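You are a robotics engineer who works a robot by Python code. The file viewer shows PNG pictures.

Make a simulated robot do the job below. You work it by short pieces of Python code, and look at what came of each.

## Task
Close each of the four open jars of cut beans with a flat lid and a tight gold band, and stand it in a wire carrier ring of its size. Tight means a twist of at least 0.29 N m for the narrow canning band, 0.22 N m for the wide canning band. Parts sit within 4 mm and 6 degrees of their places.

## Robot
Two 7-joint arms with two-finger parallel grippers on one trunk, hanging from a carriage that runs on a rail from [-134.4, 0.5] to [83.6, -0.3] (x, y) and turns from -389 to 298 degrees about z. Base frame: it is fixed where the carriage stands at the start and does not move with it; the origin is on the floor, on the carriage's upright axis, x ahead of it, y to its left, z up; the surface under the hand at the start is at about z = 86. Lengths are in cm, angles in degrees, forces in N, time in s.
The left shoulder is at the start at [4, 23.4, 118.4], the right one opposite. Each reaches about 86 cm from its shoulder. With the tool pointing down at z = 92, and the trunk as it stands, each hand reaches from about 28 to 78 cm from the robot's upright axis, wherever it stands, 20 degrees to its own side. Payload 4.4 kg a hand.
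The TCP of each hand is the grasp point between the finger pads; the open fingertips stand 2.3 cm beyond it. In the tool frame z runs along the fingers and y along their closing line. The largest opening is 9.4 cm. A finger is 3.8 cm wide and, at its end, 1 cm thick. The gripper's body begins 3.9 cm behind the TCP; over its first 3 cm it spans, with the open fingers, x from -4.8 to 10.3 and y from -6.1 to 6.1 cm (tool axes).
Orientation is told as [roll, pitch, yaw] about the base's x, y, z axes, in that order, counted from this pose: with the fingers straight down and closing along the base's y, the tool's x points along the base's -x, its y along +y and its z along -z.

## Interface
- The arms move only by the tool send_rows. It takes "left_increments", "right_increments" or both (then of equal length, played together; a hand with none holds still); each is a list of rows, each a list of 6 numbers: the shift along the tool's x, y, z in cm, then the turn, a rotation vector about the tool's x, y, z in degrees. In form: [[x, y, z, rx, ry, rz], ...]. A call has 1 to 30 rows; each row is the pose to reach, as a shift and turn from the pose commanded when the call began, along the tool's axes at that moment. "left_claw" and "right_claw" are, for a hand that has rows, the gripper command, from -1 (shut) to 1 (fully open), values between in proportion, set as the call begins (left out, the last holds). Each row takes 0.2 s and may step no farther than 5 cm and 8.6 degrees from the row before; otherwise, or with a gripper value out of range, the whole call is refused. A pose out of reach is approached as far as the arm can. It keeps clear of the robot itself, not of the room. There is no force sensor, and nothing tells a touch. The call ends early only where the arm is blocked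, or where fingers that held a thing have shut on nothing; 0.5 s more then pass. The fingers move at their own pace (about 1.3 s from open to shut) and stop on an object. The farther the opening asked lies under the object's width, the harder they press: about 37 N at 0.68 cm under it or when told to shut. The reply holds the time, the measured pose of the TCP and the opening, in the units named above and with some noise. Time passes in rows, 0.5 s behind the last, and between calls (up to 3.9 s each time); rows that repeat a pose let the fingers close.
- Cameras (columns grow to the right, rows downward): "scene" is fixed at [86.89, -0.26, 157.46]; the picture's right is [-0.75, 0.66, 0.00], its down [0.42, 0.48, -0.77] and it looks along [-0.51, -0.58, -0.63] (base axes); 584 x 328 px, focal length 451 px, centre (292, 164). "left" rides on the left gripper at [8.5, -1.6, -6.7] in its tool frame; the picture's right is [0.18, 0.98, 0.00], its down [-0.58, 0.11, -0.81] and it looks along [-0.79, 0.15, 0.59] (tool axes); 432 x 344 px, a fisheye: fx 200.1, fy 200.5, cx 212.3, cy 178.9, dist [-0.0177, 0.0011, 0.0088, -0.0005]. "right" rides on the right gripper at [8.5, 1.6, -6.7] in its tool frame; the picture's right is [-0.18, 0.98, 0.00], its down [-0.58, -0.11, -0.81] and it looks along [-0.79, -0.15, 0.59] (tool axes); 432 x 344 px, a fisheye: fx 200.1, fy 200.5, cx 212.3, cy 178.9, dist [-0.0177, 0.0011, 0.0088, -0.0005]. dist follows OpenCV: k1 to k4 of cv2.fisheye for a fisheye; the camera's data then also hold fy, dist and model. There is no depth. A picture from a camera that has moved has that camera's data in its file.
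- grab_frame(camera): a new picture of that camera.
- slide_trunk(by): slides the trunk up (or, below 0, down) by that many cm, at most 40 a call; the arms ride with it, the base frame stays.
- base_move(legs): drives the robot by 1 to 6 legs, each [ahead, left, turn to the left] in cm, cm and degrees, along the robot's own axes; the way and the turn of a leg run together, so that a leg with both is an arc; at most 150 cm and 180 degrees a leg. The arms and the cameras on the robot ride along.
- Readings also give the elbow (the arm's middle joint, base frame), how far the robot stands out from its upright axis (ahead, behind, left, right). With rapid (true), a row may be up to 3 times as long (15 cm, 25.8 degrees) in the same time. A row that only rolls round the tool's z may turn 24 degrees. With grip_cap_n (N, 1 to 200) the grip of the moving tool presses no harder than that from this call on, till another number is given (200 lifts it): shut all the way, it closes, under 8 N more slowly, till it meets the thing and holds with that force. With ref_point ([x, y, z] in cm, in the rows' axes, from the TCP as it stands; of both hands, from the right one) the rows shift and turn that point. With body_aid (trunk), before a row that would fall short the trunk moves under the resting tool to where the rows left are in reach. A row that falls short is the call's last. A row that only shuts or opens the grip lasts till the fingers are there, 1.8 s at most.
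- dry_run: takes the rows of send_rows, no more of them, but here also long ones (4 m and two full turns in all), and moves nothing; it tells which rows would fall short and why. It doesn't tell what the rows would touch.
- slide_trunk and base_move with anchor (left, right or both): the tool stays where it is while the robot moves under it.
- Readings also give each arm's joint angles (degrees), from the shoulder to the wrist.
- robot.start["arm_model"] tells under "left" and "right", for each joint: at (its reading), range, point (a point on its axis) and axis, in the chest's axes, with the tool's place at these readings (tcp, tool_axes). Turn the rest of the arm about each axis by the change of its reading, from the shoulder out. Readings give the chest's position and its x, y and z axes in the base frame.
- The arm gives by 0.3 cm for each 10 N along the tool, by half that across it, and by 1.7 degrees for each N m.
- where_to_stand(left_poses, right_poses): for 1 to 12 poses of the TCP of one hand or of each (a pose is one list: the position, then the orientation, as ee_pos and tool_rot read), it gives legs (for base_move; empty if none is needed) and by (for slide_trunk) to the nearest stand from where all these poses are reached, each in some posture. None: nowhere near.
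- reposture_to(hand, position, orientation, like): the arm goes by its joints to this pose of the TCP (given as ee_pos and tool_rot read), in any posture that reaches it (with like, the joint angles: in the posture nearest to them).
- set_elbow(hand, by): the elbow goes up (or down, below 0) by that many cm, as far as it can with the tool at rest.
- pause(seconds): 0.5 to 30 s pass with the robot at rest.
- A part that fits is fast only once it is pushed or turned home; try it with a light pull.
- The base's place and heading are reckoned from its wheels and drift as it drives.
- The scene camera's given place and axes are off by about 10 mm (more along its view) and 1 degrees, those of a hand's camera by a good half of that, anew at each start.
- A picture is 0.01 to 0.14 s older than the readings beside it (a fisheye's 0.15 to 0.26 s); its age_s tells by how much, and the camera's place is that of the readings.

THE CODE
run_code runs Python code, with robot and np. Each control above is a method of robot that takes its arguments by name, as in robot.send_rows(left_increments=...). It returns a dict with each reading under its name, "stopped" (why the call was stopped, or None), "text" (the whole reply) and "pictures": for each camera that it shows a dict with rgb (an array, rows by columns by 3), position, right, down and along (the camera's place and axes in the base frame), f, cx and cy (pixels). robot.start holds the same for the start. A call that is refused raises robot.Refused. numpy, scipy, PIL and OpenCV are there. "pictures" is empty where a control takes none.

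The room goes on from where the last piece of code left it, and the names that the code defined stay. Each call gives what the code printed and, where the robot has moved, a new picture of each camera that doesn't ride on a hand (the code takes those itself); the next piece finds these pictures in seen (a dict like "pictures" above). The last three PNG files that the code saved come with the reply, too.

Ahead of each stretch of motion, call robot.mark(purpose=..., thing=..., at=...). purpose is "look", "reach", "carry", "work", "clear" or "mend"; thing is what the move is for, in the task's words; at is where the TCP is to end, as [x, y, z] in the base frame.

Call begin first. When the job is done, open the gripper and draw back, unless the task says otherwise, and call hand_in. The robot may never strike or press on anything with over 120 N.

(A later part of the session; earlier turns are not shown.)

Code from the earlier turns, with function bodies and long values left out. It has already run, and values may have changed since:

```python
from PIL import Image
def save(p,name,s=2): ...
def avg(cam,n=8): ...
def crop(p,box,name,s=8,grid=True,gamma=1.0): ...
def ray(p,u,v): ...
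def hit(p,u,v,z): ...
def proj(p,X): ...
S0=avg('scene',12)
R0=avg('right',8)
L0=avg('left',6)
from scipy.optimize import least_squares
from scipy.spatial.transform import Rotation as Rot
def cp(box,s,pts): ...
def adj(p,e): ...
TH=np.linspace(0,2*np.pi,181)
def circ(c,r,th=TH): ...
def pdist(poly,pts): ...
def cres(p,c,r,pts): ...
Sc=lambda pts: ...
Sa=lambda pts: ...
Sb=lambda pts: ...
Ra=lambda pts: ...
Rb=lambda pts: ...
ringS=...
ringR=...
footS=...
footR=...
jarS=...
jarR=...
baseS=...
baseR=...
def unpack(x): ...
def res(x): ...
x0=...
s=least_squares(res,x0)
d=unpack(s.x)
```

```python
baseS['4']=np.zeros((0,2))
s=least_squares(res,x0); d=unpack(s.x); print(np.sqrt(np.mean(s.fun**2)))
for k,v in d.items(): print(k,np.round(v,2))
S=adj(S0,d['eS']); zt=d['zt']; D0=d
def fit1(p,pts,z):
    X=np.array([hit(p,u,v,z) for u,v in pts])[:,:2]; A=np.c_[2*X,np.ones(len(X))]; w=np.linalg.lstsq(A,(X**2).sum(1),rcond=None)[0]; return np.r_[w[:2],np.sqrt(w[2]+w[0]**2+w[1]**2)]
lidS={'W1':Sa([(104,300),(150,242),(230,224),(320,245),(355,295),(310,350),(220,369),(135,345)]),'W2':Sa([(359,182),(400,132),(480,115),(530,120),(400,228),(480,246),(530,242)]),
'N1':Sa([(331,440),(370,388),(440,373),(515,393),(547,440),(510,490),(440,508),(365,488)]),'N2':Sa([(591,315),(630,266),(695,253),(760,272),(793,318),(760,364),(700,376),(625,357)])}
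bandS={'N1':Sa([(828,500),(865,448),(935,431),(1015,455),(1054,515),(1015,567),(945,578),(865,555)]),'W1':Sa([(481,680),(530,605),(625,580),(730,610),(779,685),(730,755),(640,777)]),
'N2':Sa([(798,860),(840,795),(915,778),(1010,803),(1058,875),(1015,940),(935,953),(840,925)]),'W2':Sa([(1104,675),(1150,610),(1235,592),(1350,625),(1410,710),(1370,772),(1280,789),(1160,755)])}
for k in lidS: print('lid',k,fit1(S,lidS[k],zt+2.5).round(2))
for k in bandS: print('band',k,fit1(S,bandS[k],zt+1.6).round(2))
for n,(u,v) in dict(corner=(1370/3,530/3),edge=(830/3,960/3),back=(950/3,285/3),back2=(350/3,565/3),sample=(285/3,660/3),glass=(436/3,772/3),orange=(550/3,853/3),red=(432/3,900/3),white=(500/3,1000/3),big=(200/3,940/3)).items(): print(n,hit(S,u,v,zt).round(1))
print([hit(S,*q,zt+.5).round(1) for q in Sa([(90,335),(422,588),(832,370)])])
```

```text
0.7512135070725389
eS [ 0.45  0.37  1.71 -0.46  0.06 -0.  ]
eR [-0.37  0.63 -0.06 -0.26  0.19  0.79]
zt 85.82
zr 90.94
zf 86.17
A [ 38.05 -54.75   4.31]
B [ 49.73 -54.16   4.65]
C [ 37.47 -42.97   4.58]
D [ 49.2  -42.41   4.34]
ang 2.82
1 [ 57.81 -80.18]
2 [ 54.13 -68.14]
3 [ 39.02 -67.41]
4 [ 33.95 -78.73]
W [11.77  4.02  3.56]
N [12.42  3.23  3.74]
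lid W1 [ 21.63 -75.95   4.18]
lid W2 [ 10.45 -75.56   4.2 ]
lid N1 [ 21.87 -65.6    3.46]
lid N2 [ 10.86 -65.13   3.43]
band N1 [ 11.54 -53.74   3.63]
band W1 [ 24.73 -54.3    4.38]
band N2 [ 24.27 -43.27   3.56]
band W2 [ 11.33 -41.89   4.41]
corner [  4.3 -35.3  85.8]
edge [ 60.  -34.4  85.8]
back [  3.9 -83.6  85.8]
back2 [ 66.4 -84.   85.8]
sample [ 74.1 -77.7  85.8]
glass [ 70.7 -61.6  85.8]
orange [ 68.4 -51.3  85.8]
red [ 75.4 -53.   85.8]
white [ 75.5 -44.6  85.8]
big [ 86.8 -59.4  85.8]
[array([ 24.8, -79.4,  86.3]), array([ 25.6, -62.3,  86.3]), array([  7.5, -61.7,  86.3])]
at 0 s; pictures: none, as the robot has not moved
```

```python
AM=robot.start['arm_model']
R00=np.diag([-1.,1,-1])
def Rrpy(rpy): return Rot.from_euler('xyz',rpy,degrees=True).as_matrix()@R00
def rpyR(R): return Rot.from_matrix(R@R00).as_euler('xyz',degrees=True)
def rod(a,t):
    K=np.array([[0,-a[2],a[1]],[a[2],0,-a[0]],[-a[1],a[0],0]]); return np.eye(3)+np.sin(t)*K+(1-np.cos(t))*K@K
AMn={h:dict(at=np.array(AM[h]['at']),pt=np.array(AM[h]['point']),ax=np.array(AM[h]['axis'])/np.linalg.norm(AM[h]['axis'],axis=1)[:,None],tcp=np.array(AM[h]['tcp']),R=np.array(AM[h]['tool_axes']).T,rg=np.array(AM[h]['range'])) for h in AM}
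def fk(h,q,ch=(np.zeros(3),np.eye(3))):
    m=AMn[h]; R=ch[1].copy(); t=np.array(ch[0],float); pts=[];axs=[]
    for i in range(7):
        pts.append(R@m['pt'][i]+t); axs.append(R@m['ax'][i])
        Ri=rod(m['ax'][i],np.radians(q[i]-m['at'][i])); t=t+R@(m['pt'][i]-Ri@m['pt'][i]); R=R@Ri
    return R@m['tcp']+t,R@m['R'],np.array(pts),np.array(axs)
def ik(h,p,R,ch,q0,it=60,cen=.03):
    m=AMn[h]; q=np.array(q0,float); mid=m['rg'].mean(1); hw=(m['rg'][:,1]-m['rg'][:,0])/2
    for i in range(it):
        P_,R_,pts,axs=fk(h,q,ch); e=np.r_[p-P_,20*Rot.from_matrix(R@R_.T).as_rotvec()]
        J=np.r_[np.cross(axs,P_-pts).T,20*axs.T]; Ji=J.T@np.linalg.inv(J@J.T+1*np.eye(6))
        g=-((q-mid)/hw)**3*cen*(i<it-10)*5
        dq=np.degrees(Ji@e+(np.eye(7)-Ji@J)@g); dq*=min(1,20/np.abs(dq).max()); q=np.clip(q+dq,m['rg'][:,0],m['rg'][:,1])
    return q,np.linalg.norm(e),pts
def chest(x,hd,z): return (np.array([x,0,z]),Rot.from_euler('z',hd,degrees=True).as_matrix())
def Rside(az,pitch=0):
    z=np.array([np.cos(np.radians(az))*np.cos(np.radians(pitch)),np.sin(np.radians(az))*np.cos(np.radians(pitch)),np.sin(np.radians(pitch))])
    y=np.cross(z,[0,0,1.]); y/=np.linalg.norm(y); return np.c_[np.cross(y,z),y,z]
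tg={'j1':([57.8,-80.2,98.5],-90),'j4':([34,-78.7,99],-90),'lW2':([10.5,-75.6,90],-90),'lN1':([21.9,-65.6,90],-90),'bW2':([11.3,-41.9,88.5],-45),'bN2':([24.3,-43.3,88.5],-45),'C':([37.5,-43,99],-45),'Cup':([37.5,-43,114],-45),'W':([62.5,-40.5,99],-20),'Wup':([62.5,-40.5,114],-20)}
np.set_printoptions(suppress=True,linewidth=160)
for st in [(40,-45,126),(45,-50,126),(50,-55,128),(35,-30,130),(25,-20,130)]:
    ch=chest(*st); print(st)
    for k,(p,y) in tg.items():
        q,e,pts=ik('right',np.array(p),Rrpy([0,0,y]),ch,AMn['right']['at']); print('  ',k,q.round(0),round(e,2),'elbow',pts[3].round(0),'d',np.linalg.norm(pts[5]-pts[1]).round(1))
    q,e,pts=ik('left',np.array([62.5,-39.5,90]),Rside(-90),ch,[20,20,0,70,0,0,0]); print('   L',q.round(0),round(e,2),'sh',pts[1].round(0),'elbow',pts[3].round(0))
print(rpyR(Rside(-90)))
```

```text
(40, -45, 126)
   j1 [ 73.  29. -57.  28.  62. -88.  41.] 0.0 elbow [ 39. -54. 118.] d 69.4
   j4 [ 58.  68. -61.  71.  79. -85.  45.] 0.0 elbow [ 13. -54. 118.] d 60.8
   lW2 [ 25.  86. -57.  68. 100. -59.  23.] 0.0 elbow [  2. -48. 122.] d 61.6
   lN1 [ 25.  90. -59.  99.  84. -56.  55.] 0.0 elbow [  2. -48. 124.] d 50.5
   bW2 [ 11. 109. -88. 132.  31. -26.  62.] 0.0 elbow [ -1. -44. 135.] d 34.4
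   bN2 [ 12.  95. -67. 137.  47. -51.  59.] 0.0 elbow [  0. -47. 127.] d 32.1
   C [ 42.  79. -63. 143.  68. -84.  63.] 0.0 elbow [  6. -50. 120.] d 28.3
   Cup [ 73.  82. -62. 144.  98. -98.  65.] 1.71 elbow [  6. -51. 125.] d 28.0
   W [ 75.  37. -90. 115.  76. -86.  53.] 0.0 elbow [ 34. -55. 118.] d 43.3
   Wup [ 96.  38. -90. 117.  96. -91.  54.] 0.0 elbow [ 34. -56. 129.] d 42.1
   L [  -3.   -8.  -32.   96. -125.   16.  -63.] 0.0 sh [ 59.  14. 126.] elbow [55.  9. 89.]
(45, -50, 126)
   j1 [ 73.  28. -59.  31.  63. -88.  40.] 0.0 elbow [ 39. -53. 117.] d 69.1
   j4 [ 60.  65. -62.  68.  79. -86.  40.] 0.0 elbow [ 15. -52. 118.] d 61.7
   lW2 [ 28.  80. -51.  60.  94. -66.  16.] 0.0 elbow [  5. -46. 119.] d 63.7
   lN1 [ 26.  88. -57.  95.  85. -59.  48.] 0.0 elbow [  3. -45. 123.] d 52.0
   bW2 [ 11. 110. -86. 128.  42. -23.  47.] 0.0 elbow [  1. -40. 136.] d 36.8
   bN2 [ 12.  97. -67. 134.  50. -48.  50.] 0.0 elbow [  1. -43. 128.] d 33.4
   C [ 38.  82. -61. 144.  68. -82.  56.] 0.0 elbow [  5. -46. 121.] d 28.2
   Cup [ 67.  84. -56. 144.  98. -98.  57.] 1.77 elbow [  5. -47. 125.] d 28.0
   W [ 75.  38. -91. 119.  75. -86.  51.] 0.0 elbow [ 33. -55. 118.] d 41.2
   Wup [ 97.  39. -91. 121.  96. -90.  52.] 0.0 elbow [ 33. -55. 130.] d 40.0
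   L [ -10.  -13.  -29.   99. -127.   15.  -68.] 0.0 sh [ 66.  12. 126.] elbow [56.  9. 90.]
(50, -55, 128)
   j1 [ 71.  25. -58.  28.  61. -86.  35.] 0.0 elbow [ 42. -52. 118.] d 69.4
   j4 [ 60.  60. -62.  62.  76. -85.  34.] 0.0 elbow [ 19. -50. 119.] d 63.3
   lW2 [ 34.  70. -47.  47.  85. -71.   6.] 0.0 elbow [ 11. -45. 117.] d 66.7
   lN1 [ 27.  82. -56.  88.  83. -61.  40.] 0.0 elbow [  6. -42. 122.] d 54.7
   bW2 [  8. 107. -82. 120.  53. -20.  31.] 0.0 elbow [  3. -37. 136.] d 40.7
   bN2 [ 12.  96. -67. 128.  52. -45.  40.] 0.0 elbow [  3. -39. 129.] d 36.4
   C [ 33.  84. -59. 141.  66. -78.  48.] 0.0 elbow [  6. -42. 123.] d 29.6
   Cup [ 55.  88. -49. 144.  94. -94.  48.] 1.45 elbow [  5. -42. 128.] d 28.0
   W [ 72.  39. -91. 121.  71. -86.  48.] 0.0 elbow [ 32. -53. 118.] d 39.9
   Wup [ 95.  40. -91. 125.  94. -89.  50.] 0.0 elbow [ 33. -54. 130.] d 37.9
   L [ -14.  -14.  -31.   96. -116.    7.  -82.] 0.0 sh [ 71.  10. 128.] elbow [59.  9. 92.]
(35, -30, 130)
   j1 [ 62.  48. -57.  43.  70. -84.  50.] 0.0 elbow [ 35. -57. 119.] d 67.5
   j4 [ 34.  85. -53.  77.  90. -70.  51.] 0.0 elbow [ 12. -57. 126.] d 58.8
   lW2 [ 28.  97. -90.  71. 129. -37.  15.] 0.0 elbow [  8. -55. 131.] d 60.6
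   lN1 [ 17. 100. -74. 101.  91. -32.  62.] 0.0 elbow [  8. -55. 134.] d 49.7
   bW2 [  19.  103. -113.  130.   -7.  -28.  106.] 0.0 elbow [  6. -53. 135.] d 35.5
   bN2 [  5.  96. -77. 135.  27. -42.  86.] 0.0 elbow [  8. -55. 131.] d 33.0
   C [ 22.  90. -59. 144.  58. -70.  76.] 0.48 elbow [ 10. -56. 128.] d 28.0
   Cup [ 31. 104. -37. 144.  91. -77.  69.] 6.1 elbow [  7. -53. 138.] d 28.0
   W [ 64.  49. -83. 116.  69. -86.  56.] 0.0 elbow [ 35. -57. 119.] d 42.8
   Wup [ 88.  51. -87. 121.  90. -92.  60.] 0.0 elbow [ 35. -59. 129.] d 40.1
   L [  13.   -4.  -51.   76.  -70.   10. -103.] 0.0 sh [ 50.  18. 130.] elbow [57.  9. 94.]
(25, -20, 130)
   j1 [ 64.  46. -51.  27.  64. -83.  46.] 0.0 elbow [ 36. -56. 120.] d 69.5
   j4 [ 31.  89. -56.  77.  95. -66.  56.] 0.0 elbow [ 11. -60. 128.] d 58.8
   lW2 [  39.  101. -104.   78.  128.  -32.   24.] 0.0 elbow [  5. -57. 133.] d 58.3
   lN1 [ 15. 102. -76. 103.  89. -29.  74.] 0.0 elbow [  8. -58. 135.] d 48.5
   bW2 [   6.   99. -100.  135.   -8.  -37.  119.] 0.0 elbow [  7. -58. 133.] d 32.7
   bN2 [  5.  93. -74. 136.  30. -47.  94.] 0.0 elbow [  9. -59. 129.] d 32.4
   C [ 26.  86. -58. 141.  62. -73.  83.] 0.0 elbow [ 12. -60. 126.] d 29.7
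   Cup [ 39.  95. -41. 144.  91. -86.  80.] 2.7 elbow [  9. -59. 132.] d 28.0
   W [ 64.  50. -80. 106.  72. -85.  55.] 0.0 elbow [ 34. -57. 119.] d 47.5
   Wup [ 86.  52. -85. 111.  89. -93.  58.] 0.0 elbow [ 35. -58. 129.] d 45.1
   L [  25.  -11.  -49.   56.  -58.   24. -112.] 0.0 sh [ 37.  21. 130.] elbow [50.  6. 98.]
solution.py:74: UserWarning: Gimbal lock detected. Setting third angle to zero since it is not possible to uniquely determine all angles.
[-90.  90.   0.]
at 0 s; pictures: none, as the robot has not moved
```

```python
import warnings; warnings.filterwarnings('ignore')
rp=[list(map(float,p))+[0,0,float(y)] for k,(p,y) in tg.items() if k!='Cup']
lp=[[62.5,-39.8,92.2]+list(map(float,rpyR(Rside(-90,10))))]
try:
    r=robot.where_to_stand(right_poses=rp); print(r)
    r=robot.where_to_stand(right_poses=rp,left_poses=lp*len(rp)); print(r)
except Exception as e: print(e)
# gripper shape from the scene picture (right hand), in tool axes
Tp=np.array([39.05,-48.22,116]); 
for n,(X,Y),yy in [('cam',(820,225),3.2),('cam',(870,298),3.2),('cam',(805,372),3.0),('cam',(750,297),3.0),('box',(250,660),1.4),('box',(250,510),1.4),('box',(328,620),1.4),('rail',(445,720),3.9),('rail',(450,635),3.9),('rail',(636,548),3.9),('fb',(650,735),6.1),('fb',(515,795),6.1)]:
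    u,v=cp((270,0),8,[(X,Y)])[0]; dd=ray(S,u,v); Pw=S['position']+dd*(Tp[1]+yy-S['position'][1])/dd[1]; print(n,(R00@(Pw-Tp)).round(1))
for st in [(45,-50,124),(47,-50,124),(48,-52,124),(50,-52,124)]:
    ch=chest(*st); print(st)
    for k in ['j1','lW2','bN2','C','W']:
        p,y=tg[k]; q,e,pts=ik('right',np.array(p)+[0,0,7*(k=='C')],Rrpy([0,0,y]),ch,AMn['right']['at']); print('  ',k,q.round(0),round(e,2),'elbow',pts[3].round(0),'d',np.linalg.norm(pts[5]-pts[1]).round(1))
    for q0 in ([20,20,0,70,0,0,0],AMn['left']['at'],[20,50,-30,90,40,0,0]):
        q,e,pts=ik('left',np.array([62.5,-39.8,92.2]),Rside(-90,10),ch,q0); print('   L',q.round(0),round(e,2),'sh',pts[1].round(0),'elbow',pts[3].round(0))
```

```text
{'stopped': None, 'text': 'legs: [[30.38, -0.12, 0.0]]\nby: 20.0', 'legs': [[30.38, -0.12, 0.0]], 'by': 20.0, 'pictures': {}}
{'stopped': None, 'text': 'legs: [[37.88, -0.15, 0.0]]\nby: -30.0', 'legs': [[37.88, -0.15, 0.0]], 'by': -30.0, 'pictures': {}}
cam [  8.9   3.2 -10.4]
cam [10.8  3.2 -8.3]
cam [ 9.2  3.  -7.1]
cam [ 7.2  3.  -9.3]
box [-4.8  1.4 -4.8]
box [-4.9  1.4 -8.1]
box [-2.8  1.4 -4.9]
rail [-1.9  3.9 -3.4]
rail [-1.9  3.9 -5.3]
rail [ 3.4  3.9 -5.4]
fb [ 1.8  6.1 -2.7]
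fb [-2.1  6.1 -2.8]
(45, -50, 124)
   j1 [ 74.  29. -61.  34.  65. -90.  41.] 0.0 elbow [ 39. -54. 116.] d 68.8
   lW2 [ 30.  82. -52.  63.  94. -67.  17.] 0.0 elbow [  5. -46. 119.] d 63.1
   bN2 [ 14. 100. -67. 136.  52. -48.  49.] 0.0 elbow [  1. -42. 128.] d 32.2
   C [ 53.  85. -56. 144.  86. -91.  56.] 2.2 elbow [  5. -46. 122.] d 28.0
   W [ 78.  39. -92. 120.  78. -87.  52.] 0.0 elbow [ 33. -55. 118.] d 40.7
   L [ 13.   9. -62. 100. -81. -23. -86.] 0.0 sh [ 66.  12. 124.] elbow [75.  7. 88.]
   L [ -3.  -4. -40. 100.  77.  -1.  98.] 0.0 sh [ 66.  12. 124.] elbow [62.  9. 87.]
   L [ 15.  10. -64. 100. -80. -26. -85.] 0.0 sh [ 66.  12. 124.] elbow [76.  6. 88.]
(47, -50, 124)
   j1 [ 73.  34. -63.  40.  68. -90.  43.] 0.0 elbow [ 38. -54. 116.] d 68.0
   lW2 [ 28.  83. -52.  60.  97. -67.  13.] 0.0 elbow [  7. -46. 119.] d 63.8
   bN2 [ 13. 103. -70. 136.  52. -44.  48.] 0.0 elbow [  3. -42. 130.] d 32.6
   C [ 43.  90. -48. 144.  86. -87.  53.] 2.91 elbow [  5. -44. 124.] d 28.0
   W [ 78.  41. -91. 123.  77. -87.  52.] 0.0 elbow [ 33. -55. 118.] d 39.1
   L [ 14.   8. -65. 100. -81. -26. -87.] 0.0 sh [ 68.  12. 124.] elbow [76.  6. 88.]
   L [ -4.  -5. -42. 100.  76.   0.  97.] 0.0 sh [ 68.  12. 124.] elbow [63.  9. 87.]
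   L [ 13.   8. -64. 100. -81. -25. -88.] 0.0 sh [ 68.  12. 124.] elbow [76.  6. 88.]
(48, -52, 124)
   j1 [ 74.  31. -62.  37.  67. -90.  41.] 0.0 elbow [ 39. -54. 116.] d 68.4
   lW2 [ 31.  80. -50.  58.  92. -70.  12.] 0.0 elbow [  7. -45. 117.] d 64.4
   bN2 [ 14. 102. -68. 135.  54. -45.  44.] 0.0 elbow [  3. -41. 129.] d 33.1
   C [ 46.  89. -50. 144.  86. -88.  51.] 2.33 elbow [  5. -43. 123.] d 28.0
   W [ 78.  40. -92. 123.  77. -87.  51.] 0.0 elbow [ 33. -55. 118.] d 39.2
   L [  8.   6. -58. 100. -84. -21. -91.] 0.0 sh [ 69.  11. 124.] elbow [74.  7. 87.]
   L [ -5.  -6. -41. 100.  76.   1.  96.] 0.0 sh [ 69.  11. 124.] elbow [64.  9. 87.]
   L [  -8.   -9.  -37.  100.  -85.    4. -106.] 0.0 sh [ 69.  11. 124.] elbow [61.  9. 87.]
(50, -52, 124)
   j1 [ 73.  35. -64.  42.  69. -90.  42.] 0.0 elbow [ 38. -54. 116.] d 67.6
   lW2 [ 30.  80. -50.  55.  94. -69.   9.] 0.0 elbow [  9. -45. 117.] d 65.1
   bN2 [ 13. 104. -71. 134.  54. -41.  43.] 0.0 elbow [  5. -40. 131.] d 33.6
   C [ 35.  96. -42. 144.  87. -82.  48.] 2.86 elbow [  5. -41. 127.] d 28.0
   W [ 77.  43. -91. 126.  77. -87.  51.] 0.0 elbow [ 33. -55. 117.] d 37.6
   L [ -10.  -12.  -37.  100.  -78.    4. -116.] 0.0 sh [ 71.  11. 124.] elbow [61.  9. 88.]
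   L [ -6.  -6. -44. 100.  76.   4.  95.] 0.0 sh [ 71.  11. 124.] elbow [65.  9. 87.]
   L [ -10.  -12.  -37.  100.  -78.    4. -116.] 0.0 sh [ 71.  11. 124.] elbow [61.  9. 88.]
at 0 s; pictures: scene
```

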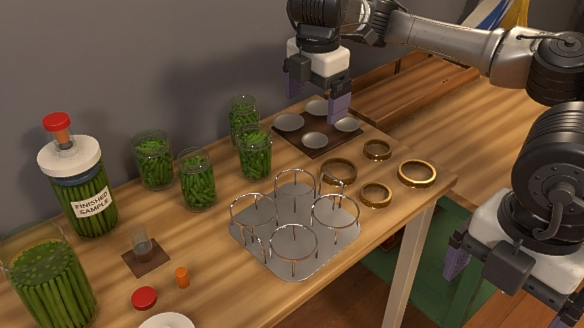

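```python
ST=dict(robot.start); LOG=[]
def upd(r,show=True):
    global ST
    if 'right_ee_pos' in r: ST=r; LOG.append({k:v for k,v in r.items() if k!='pictures'})
    if show: print(r['text'])
    return r
robot.mark(purpose='reach',thing='open jar of cut beans',at=[24.8,-55.7,116])
r=upd(robot.base_move(legs=[[46.3,29.4,-65]]))
print(r['stopped'],r['pictures'].keys())
R1=avg('right',6); L1=avg('left',6); S1=avg('scene',8)
save(R1,'a.png',3); save(L1,'b.png',3); save(S1,'c.png',3)
```

```text
t: 3.4
left_ee_pos: [66.81, -50.45, 117.59]
left_tool_rot: [0.0, 0.0, -65.2]
left_gripper_width: 9.39
left_joint angles: [90.8, 0.0, -64.3, 76.2, 84.3, -115.2, 75.2]
left_elbow: [88.05, -29.0, 120.3]
right_ee_pos: [24.1, -55.87, 115.9]
right_tool_rot: [0.0, 0.0, -65.1]
right_gripper_width: 9.39
right_joint angles: [71.5, 81.3, -45.8, 110.7, 96.9, -115.2, 29.8]
right_elbow: [1.9, -36.31, 118.02]
trunk travel left (down, up): [-40.1, 36.9]
robot x, y, heading: [51.56, -0.41, -65.1]
stands out: [56.8, 9.4, 30.2, 67.3]
chest position: [51.51, -0.3, 118.44]
chest axes: [[0.4191, -0.9079, -0.0002], [0.9079, 0.4191, -0.0001], [0.0002, -0.0002, 1.0]]
cut short: leg 1
None dict_keys([])
at 3 s; pictures: scene, a.png, b.png, c.png
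```

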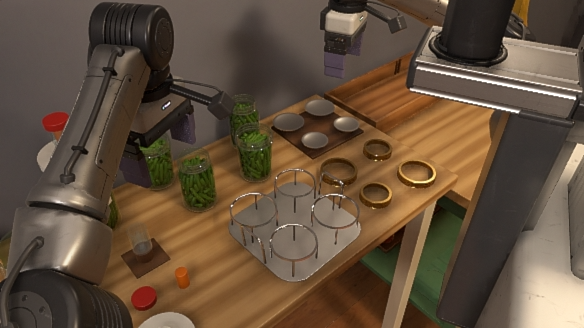

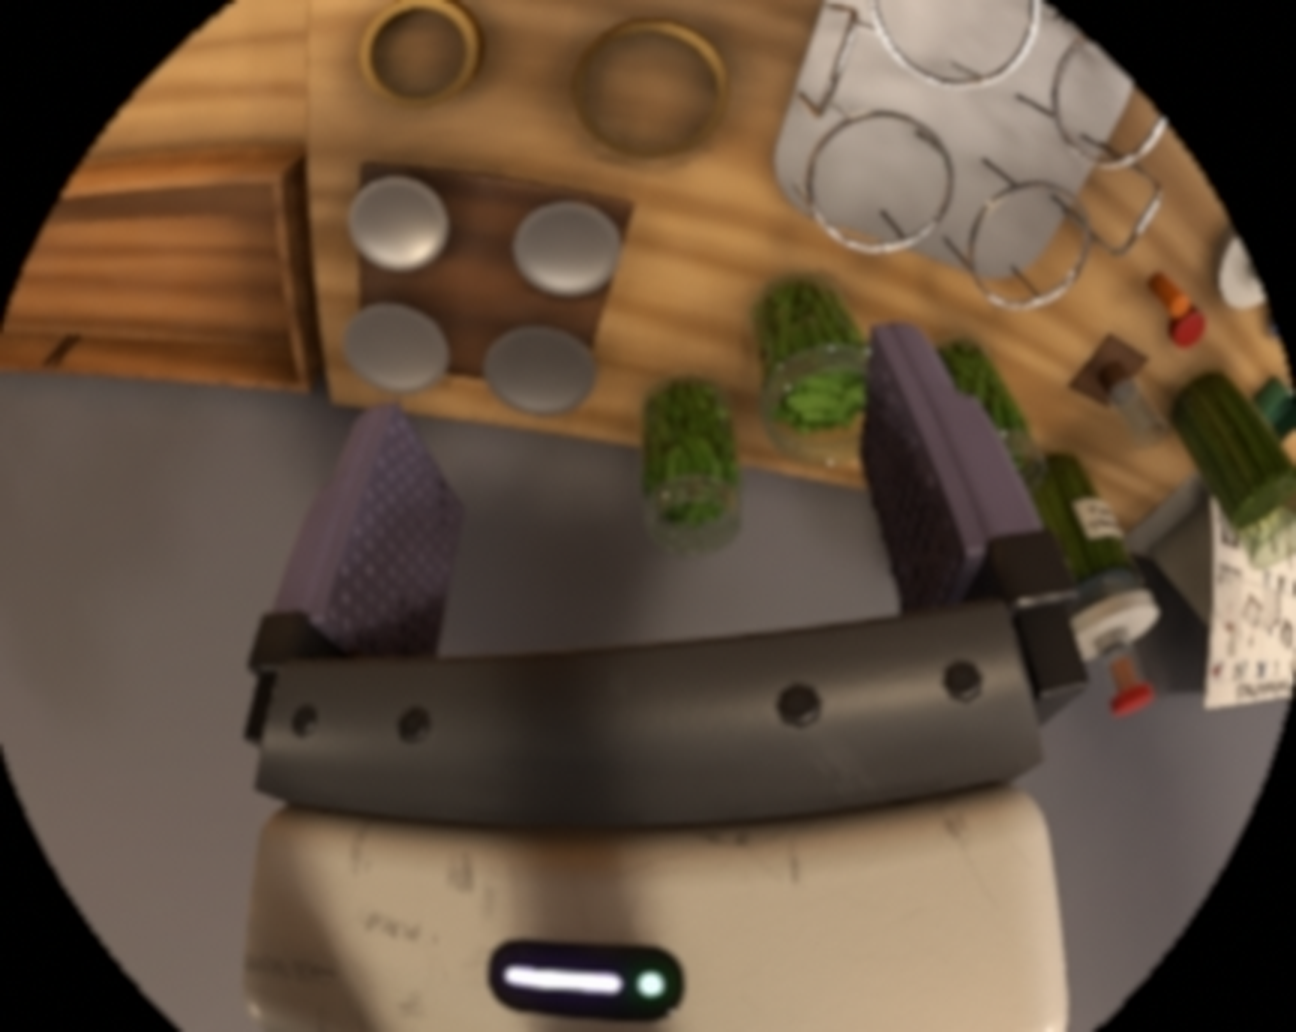

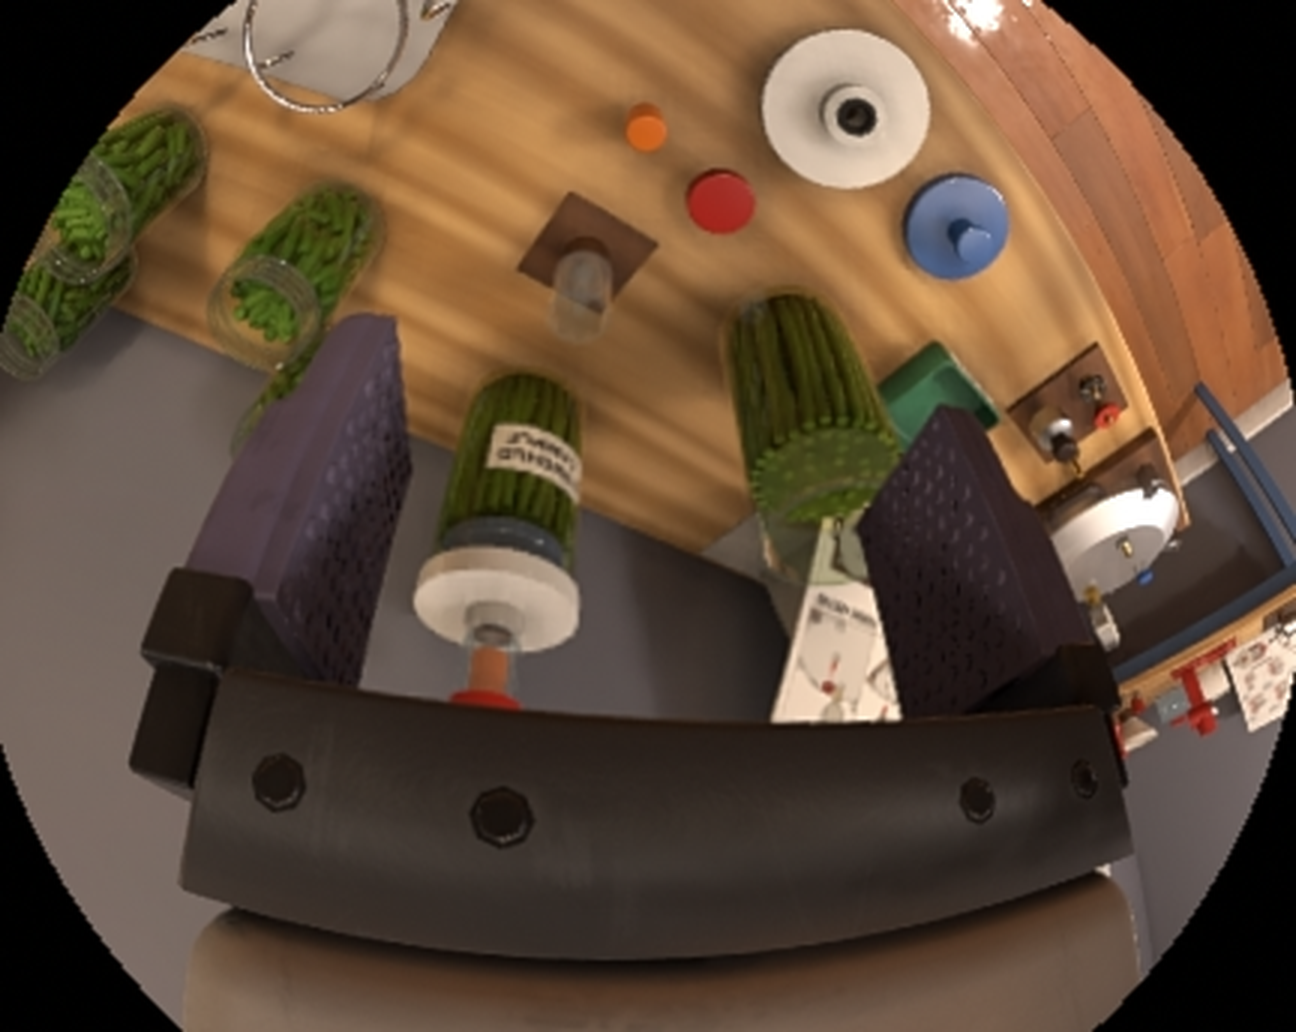

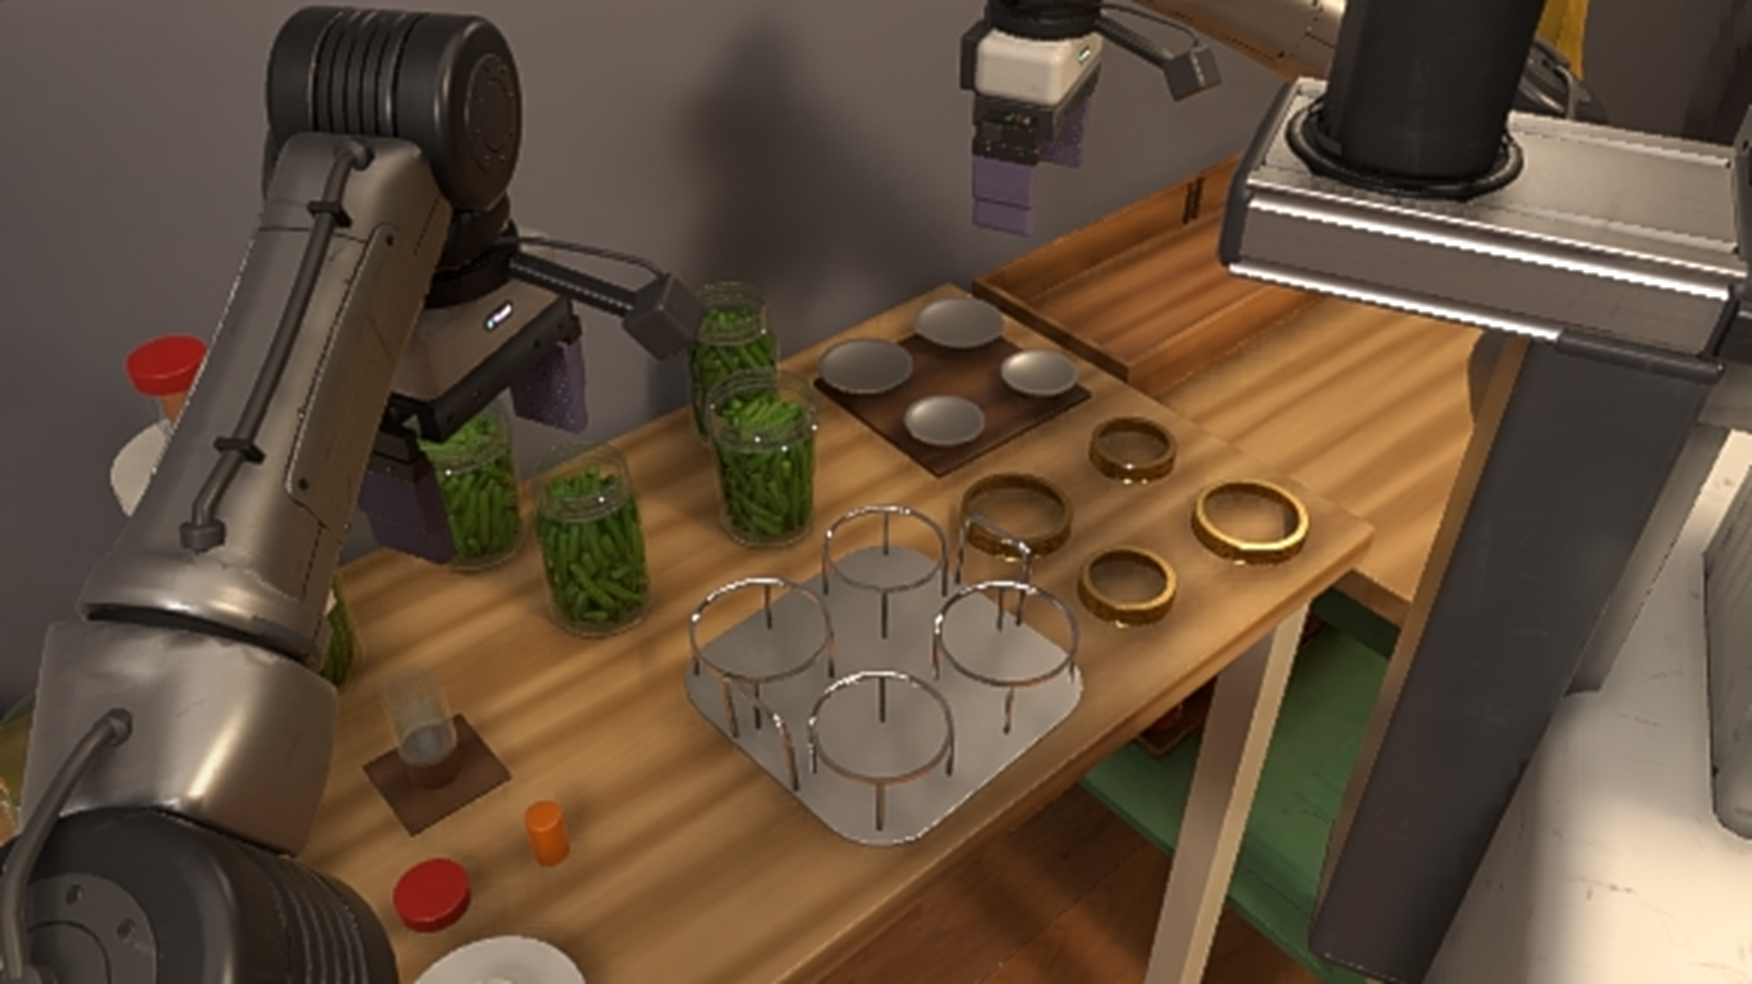

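```python
crop(R1,(100,0,260,150),'a.png',8,gamma=.8)
crop(R1,(245,0,425,160),'b.png',8,gamma=.8)
crop(L1,(0,0,160,160),'c.png',8,gamma=.8)
```

```text
at 3 s; pictures: a.png, b.png, c.png
```

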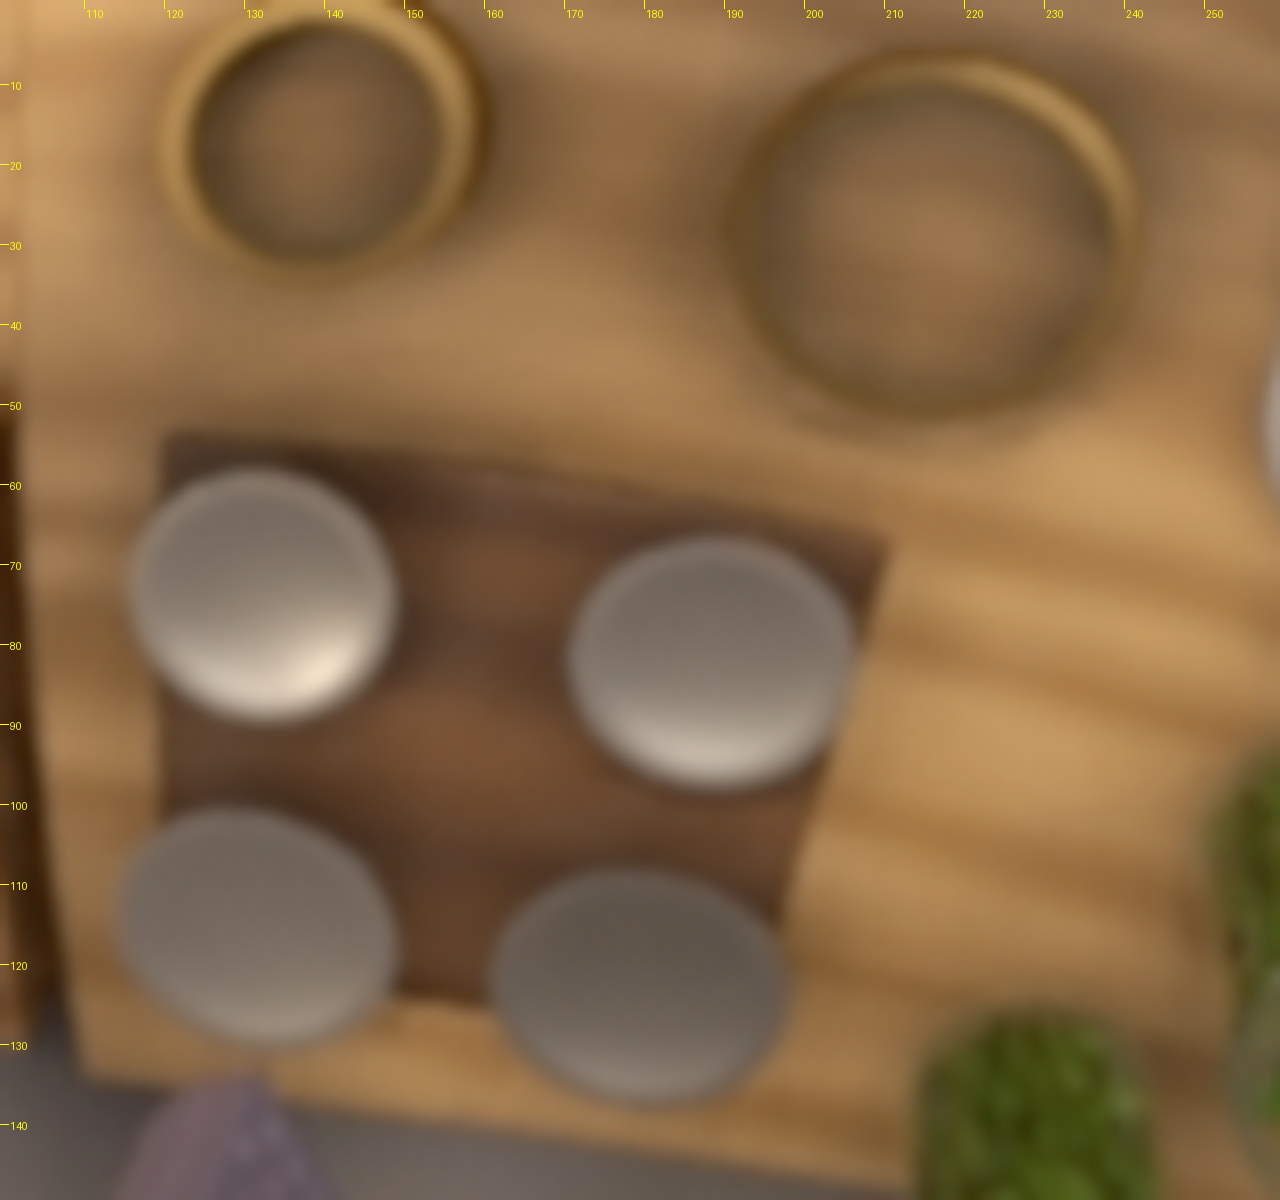

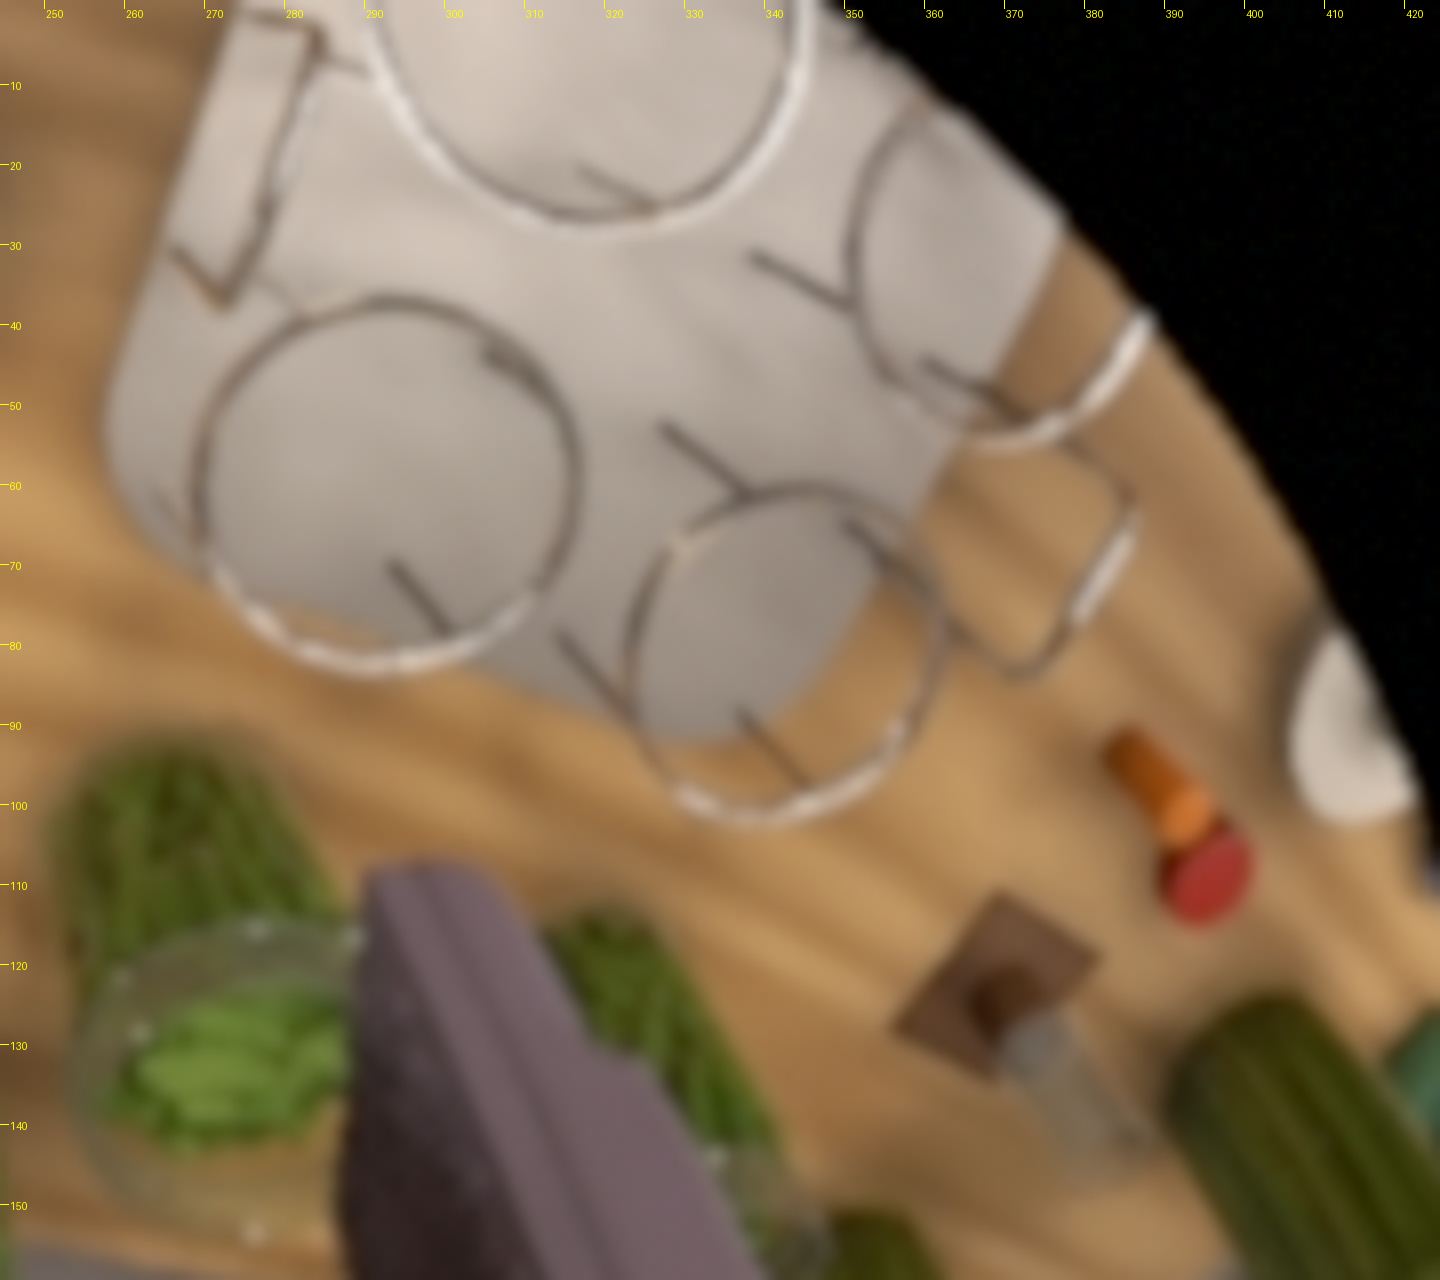

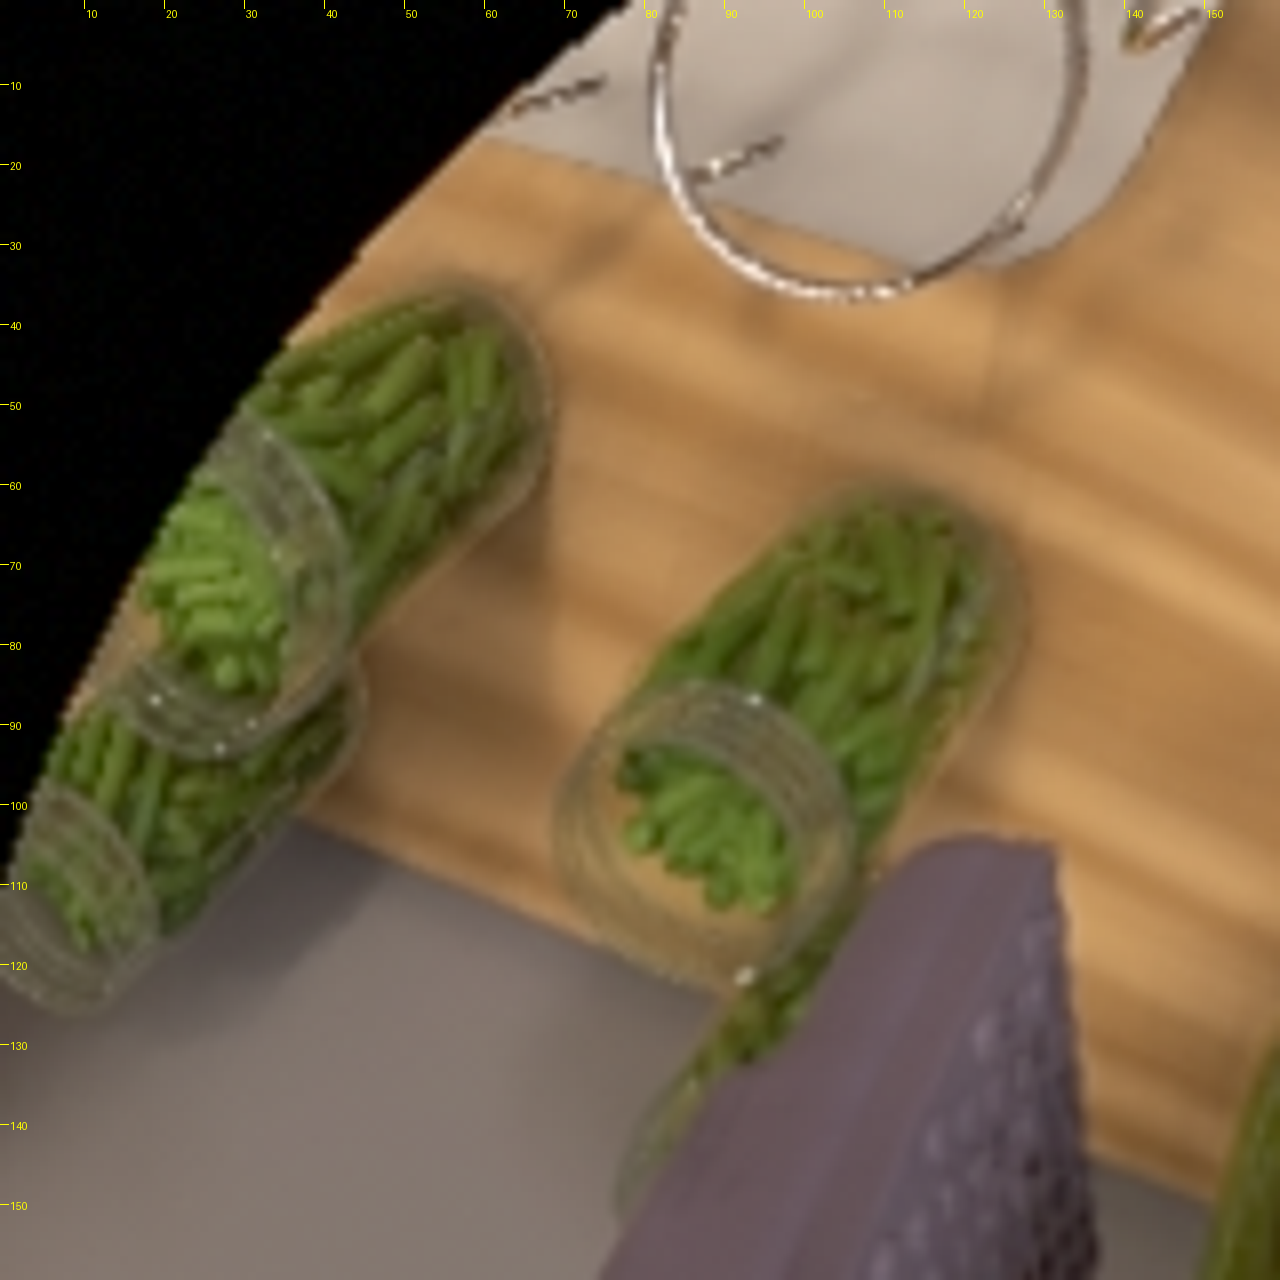

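```python
crop(L1,(160,0,350,125),'a.png',8,gamma=.8)
crop(S1,(100,140,220,328),'b.png',7,gamma=.7)
crop(S1,(265,0,415,165),'c.png',8,gamma=.7)
```

```text
at 3 s; pictures: a.png, b.png, c.png
```

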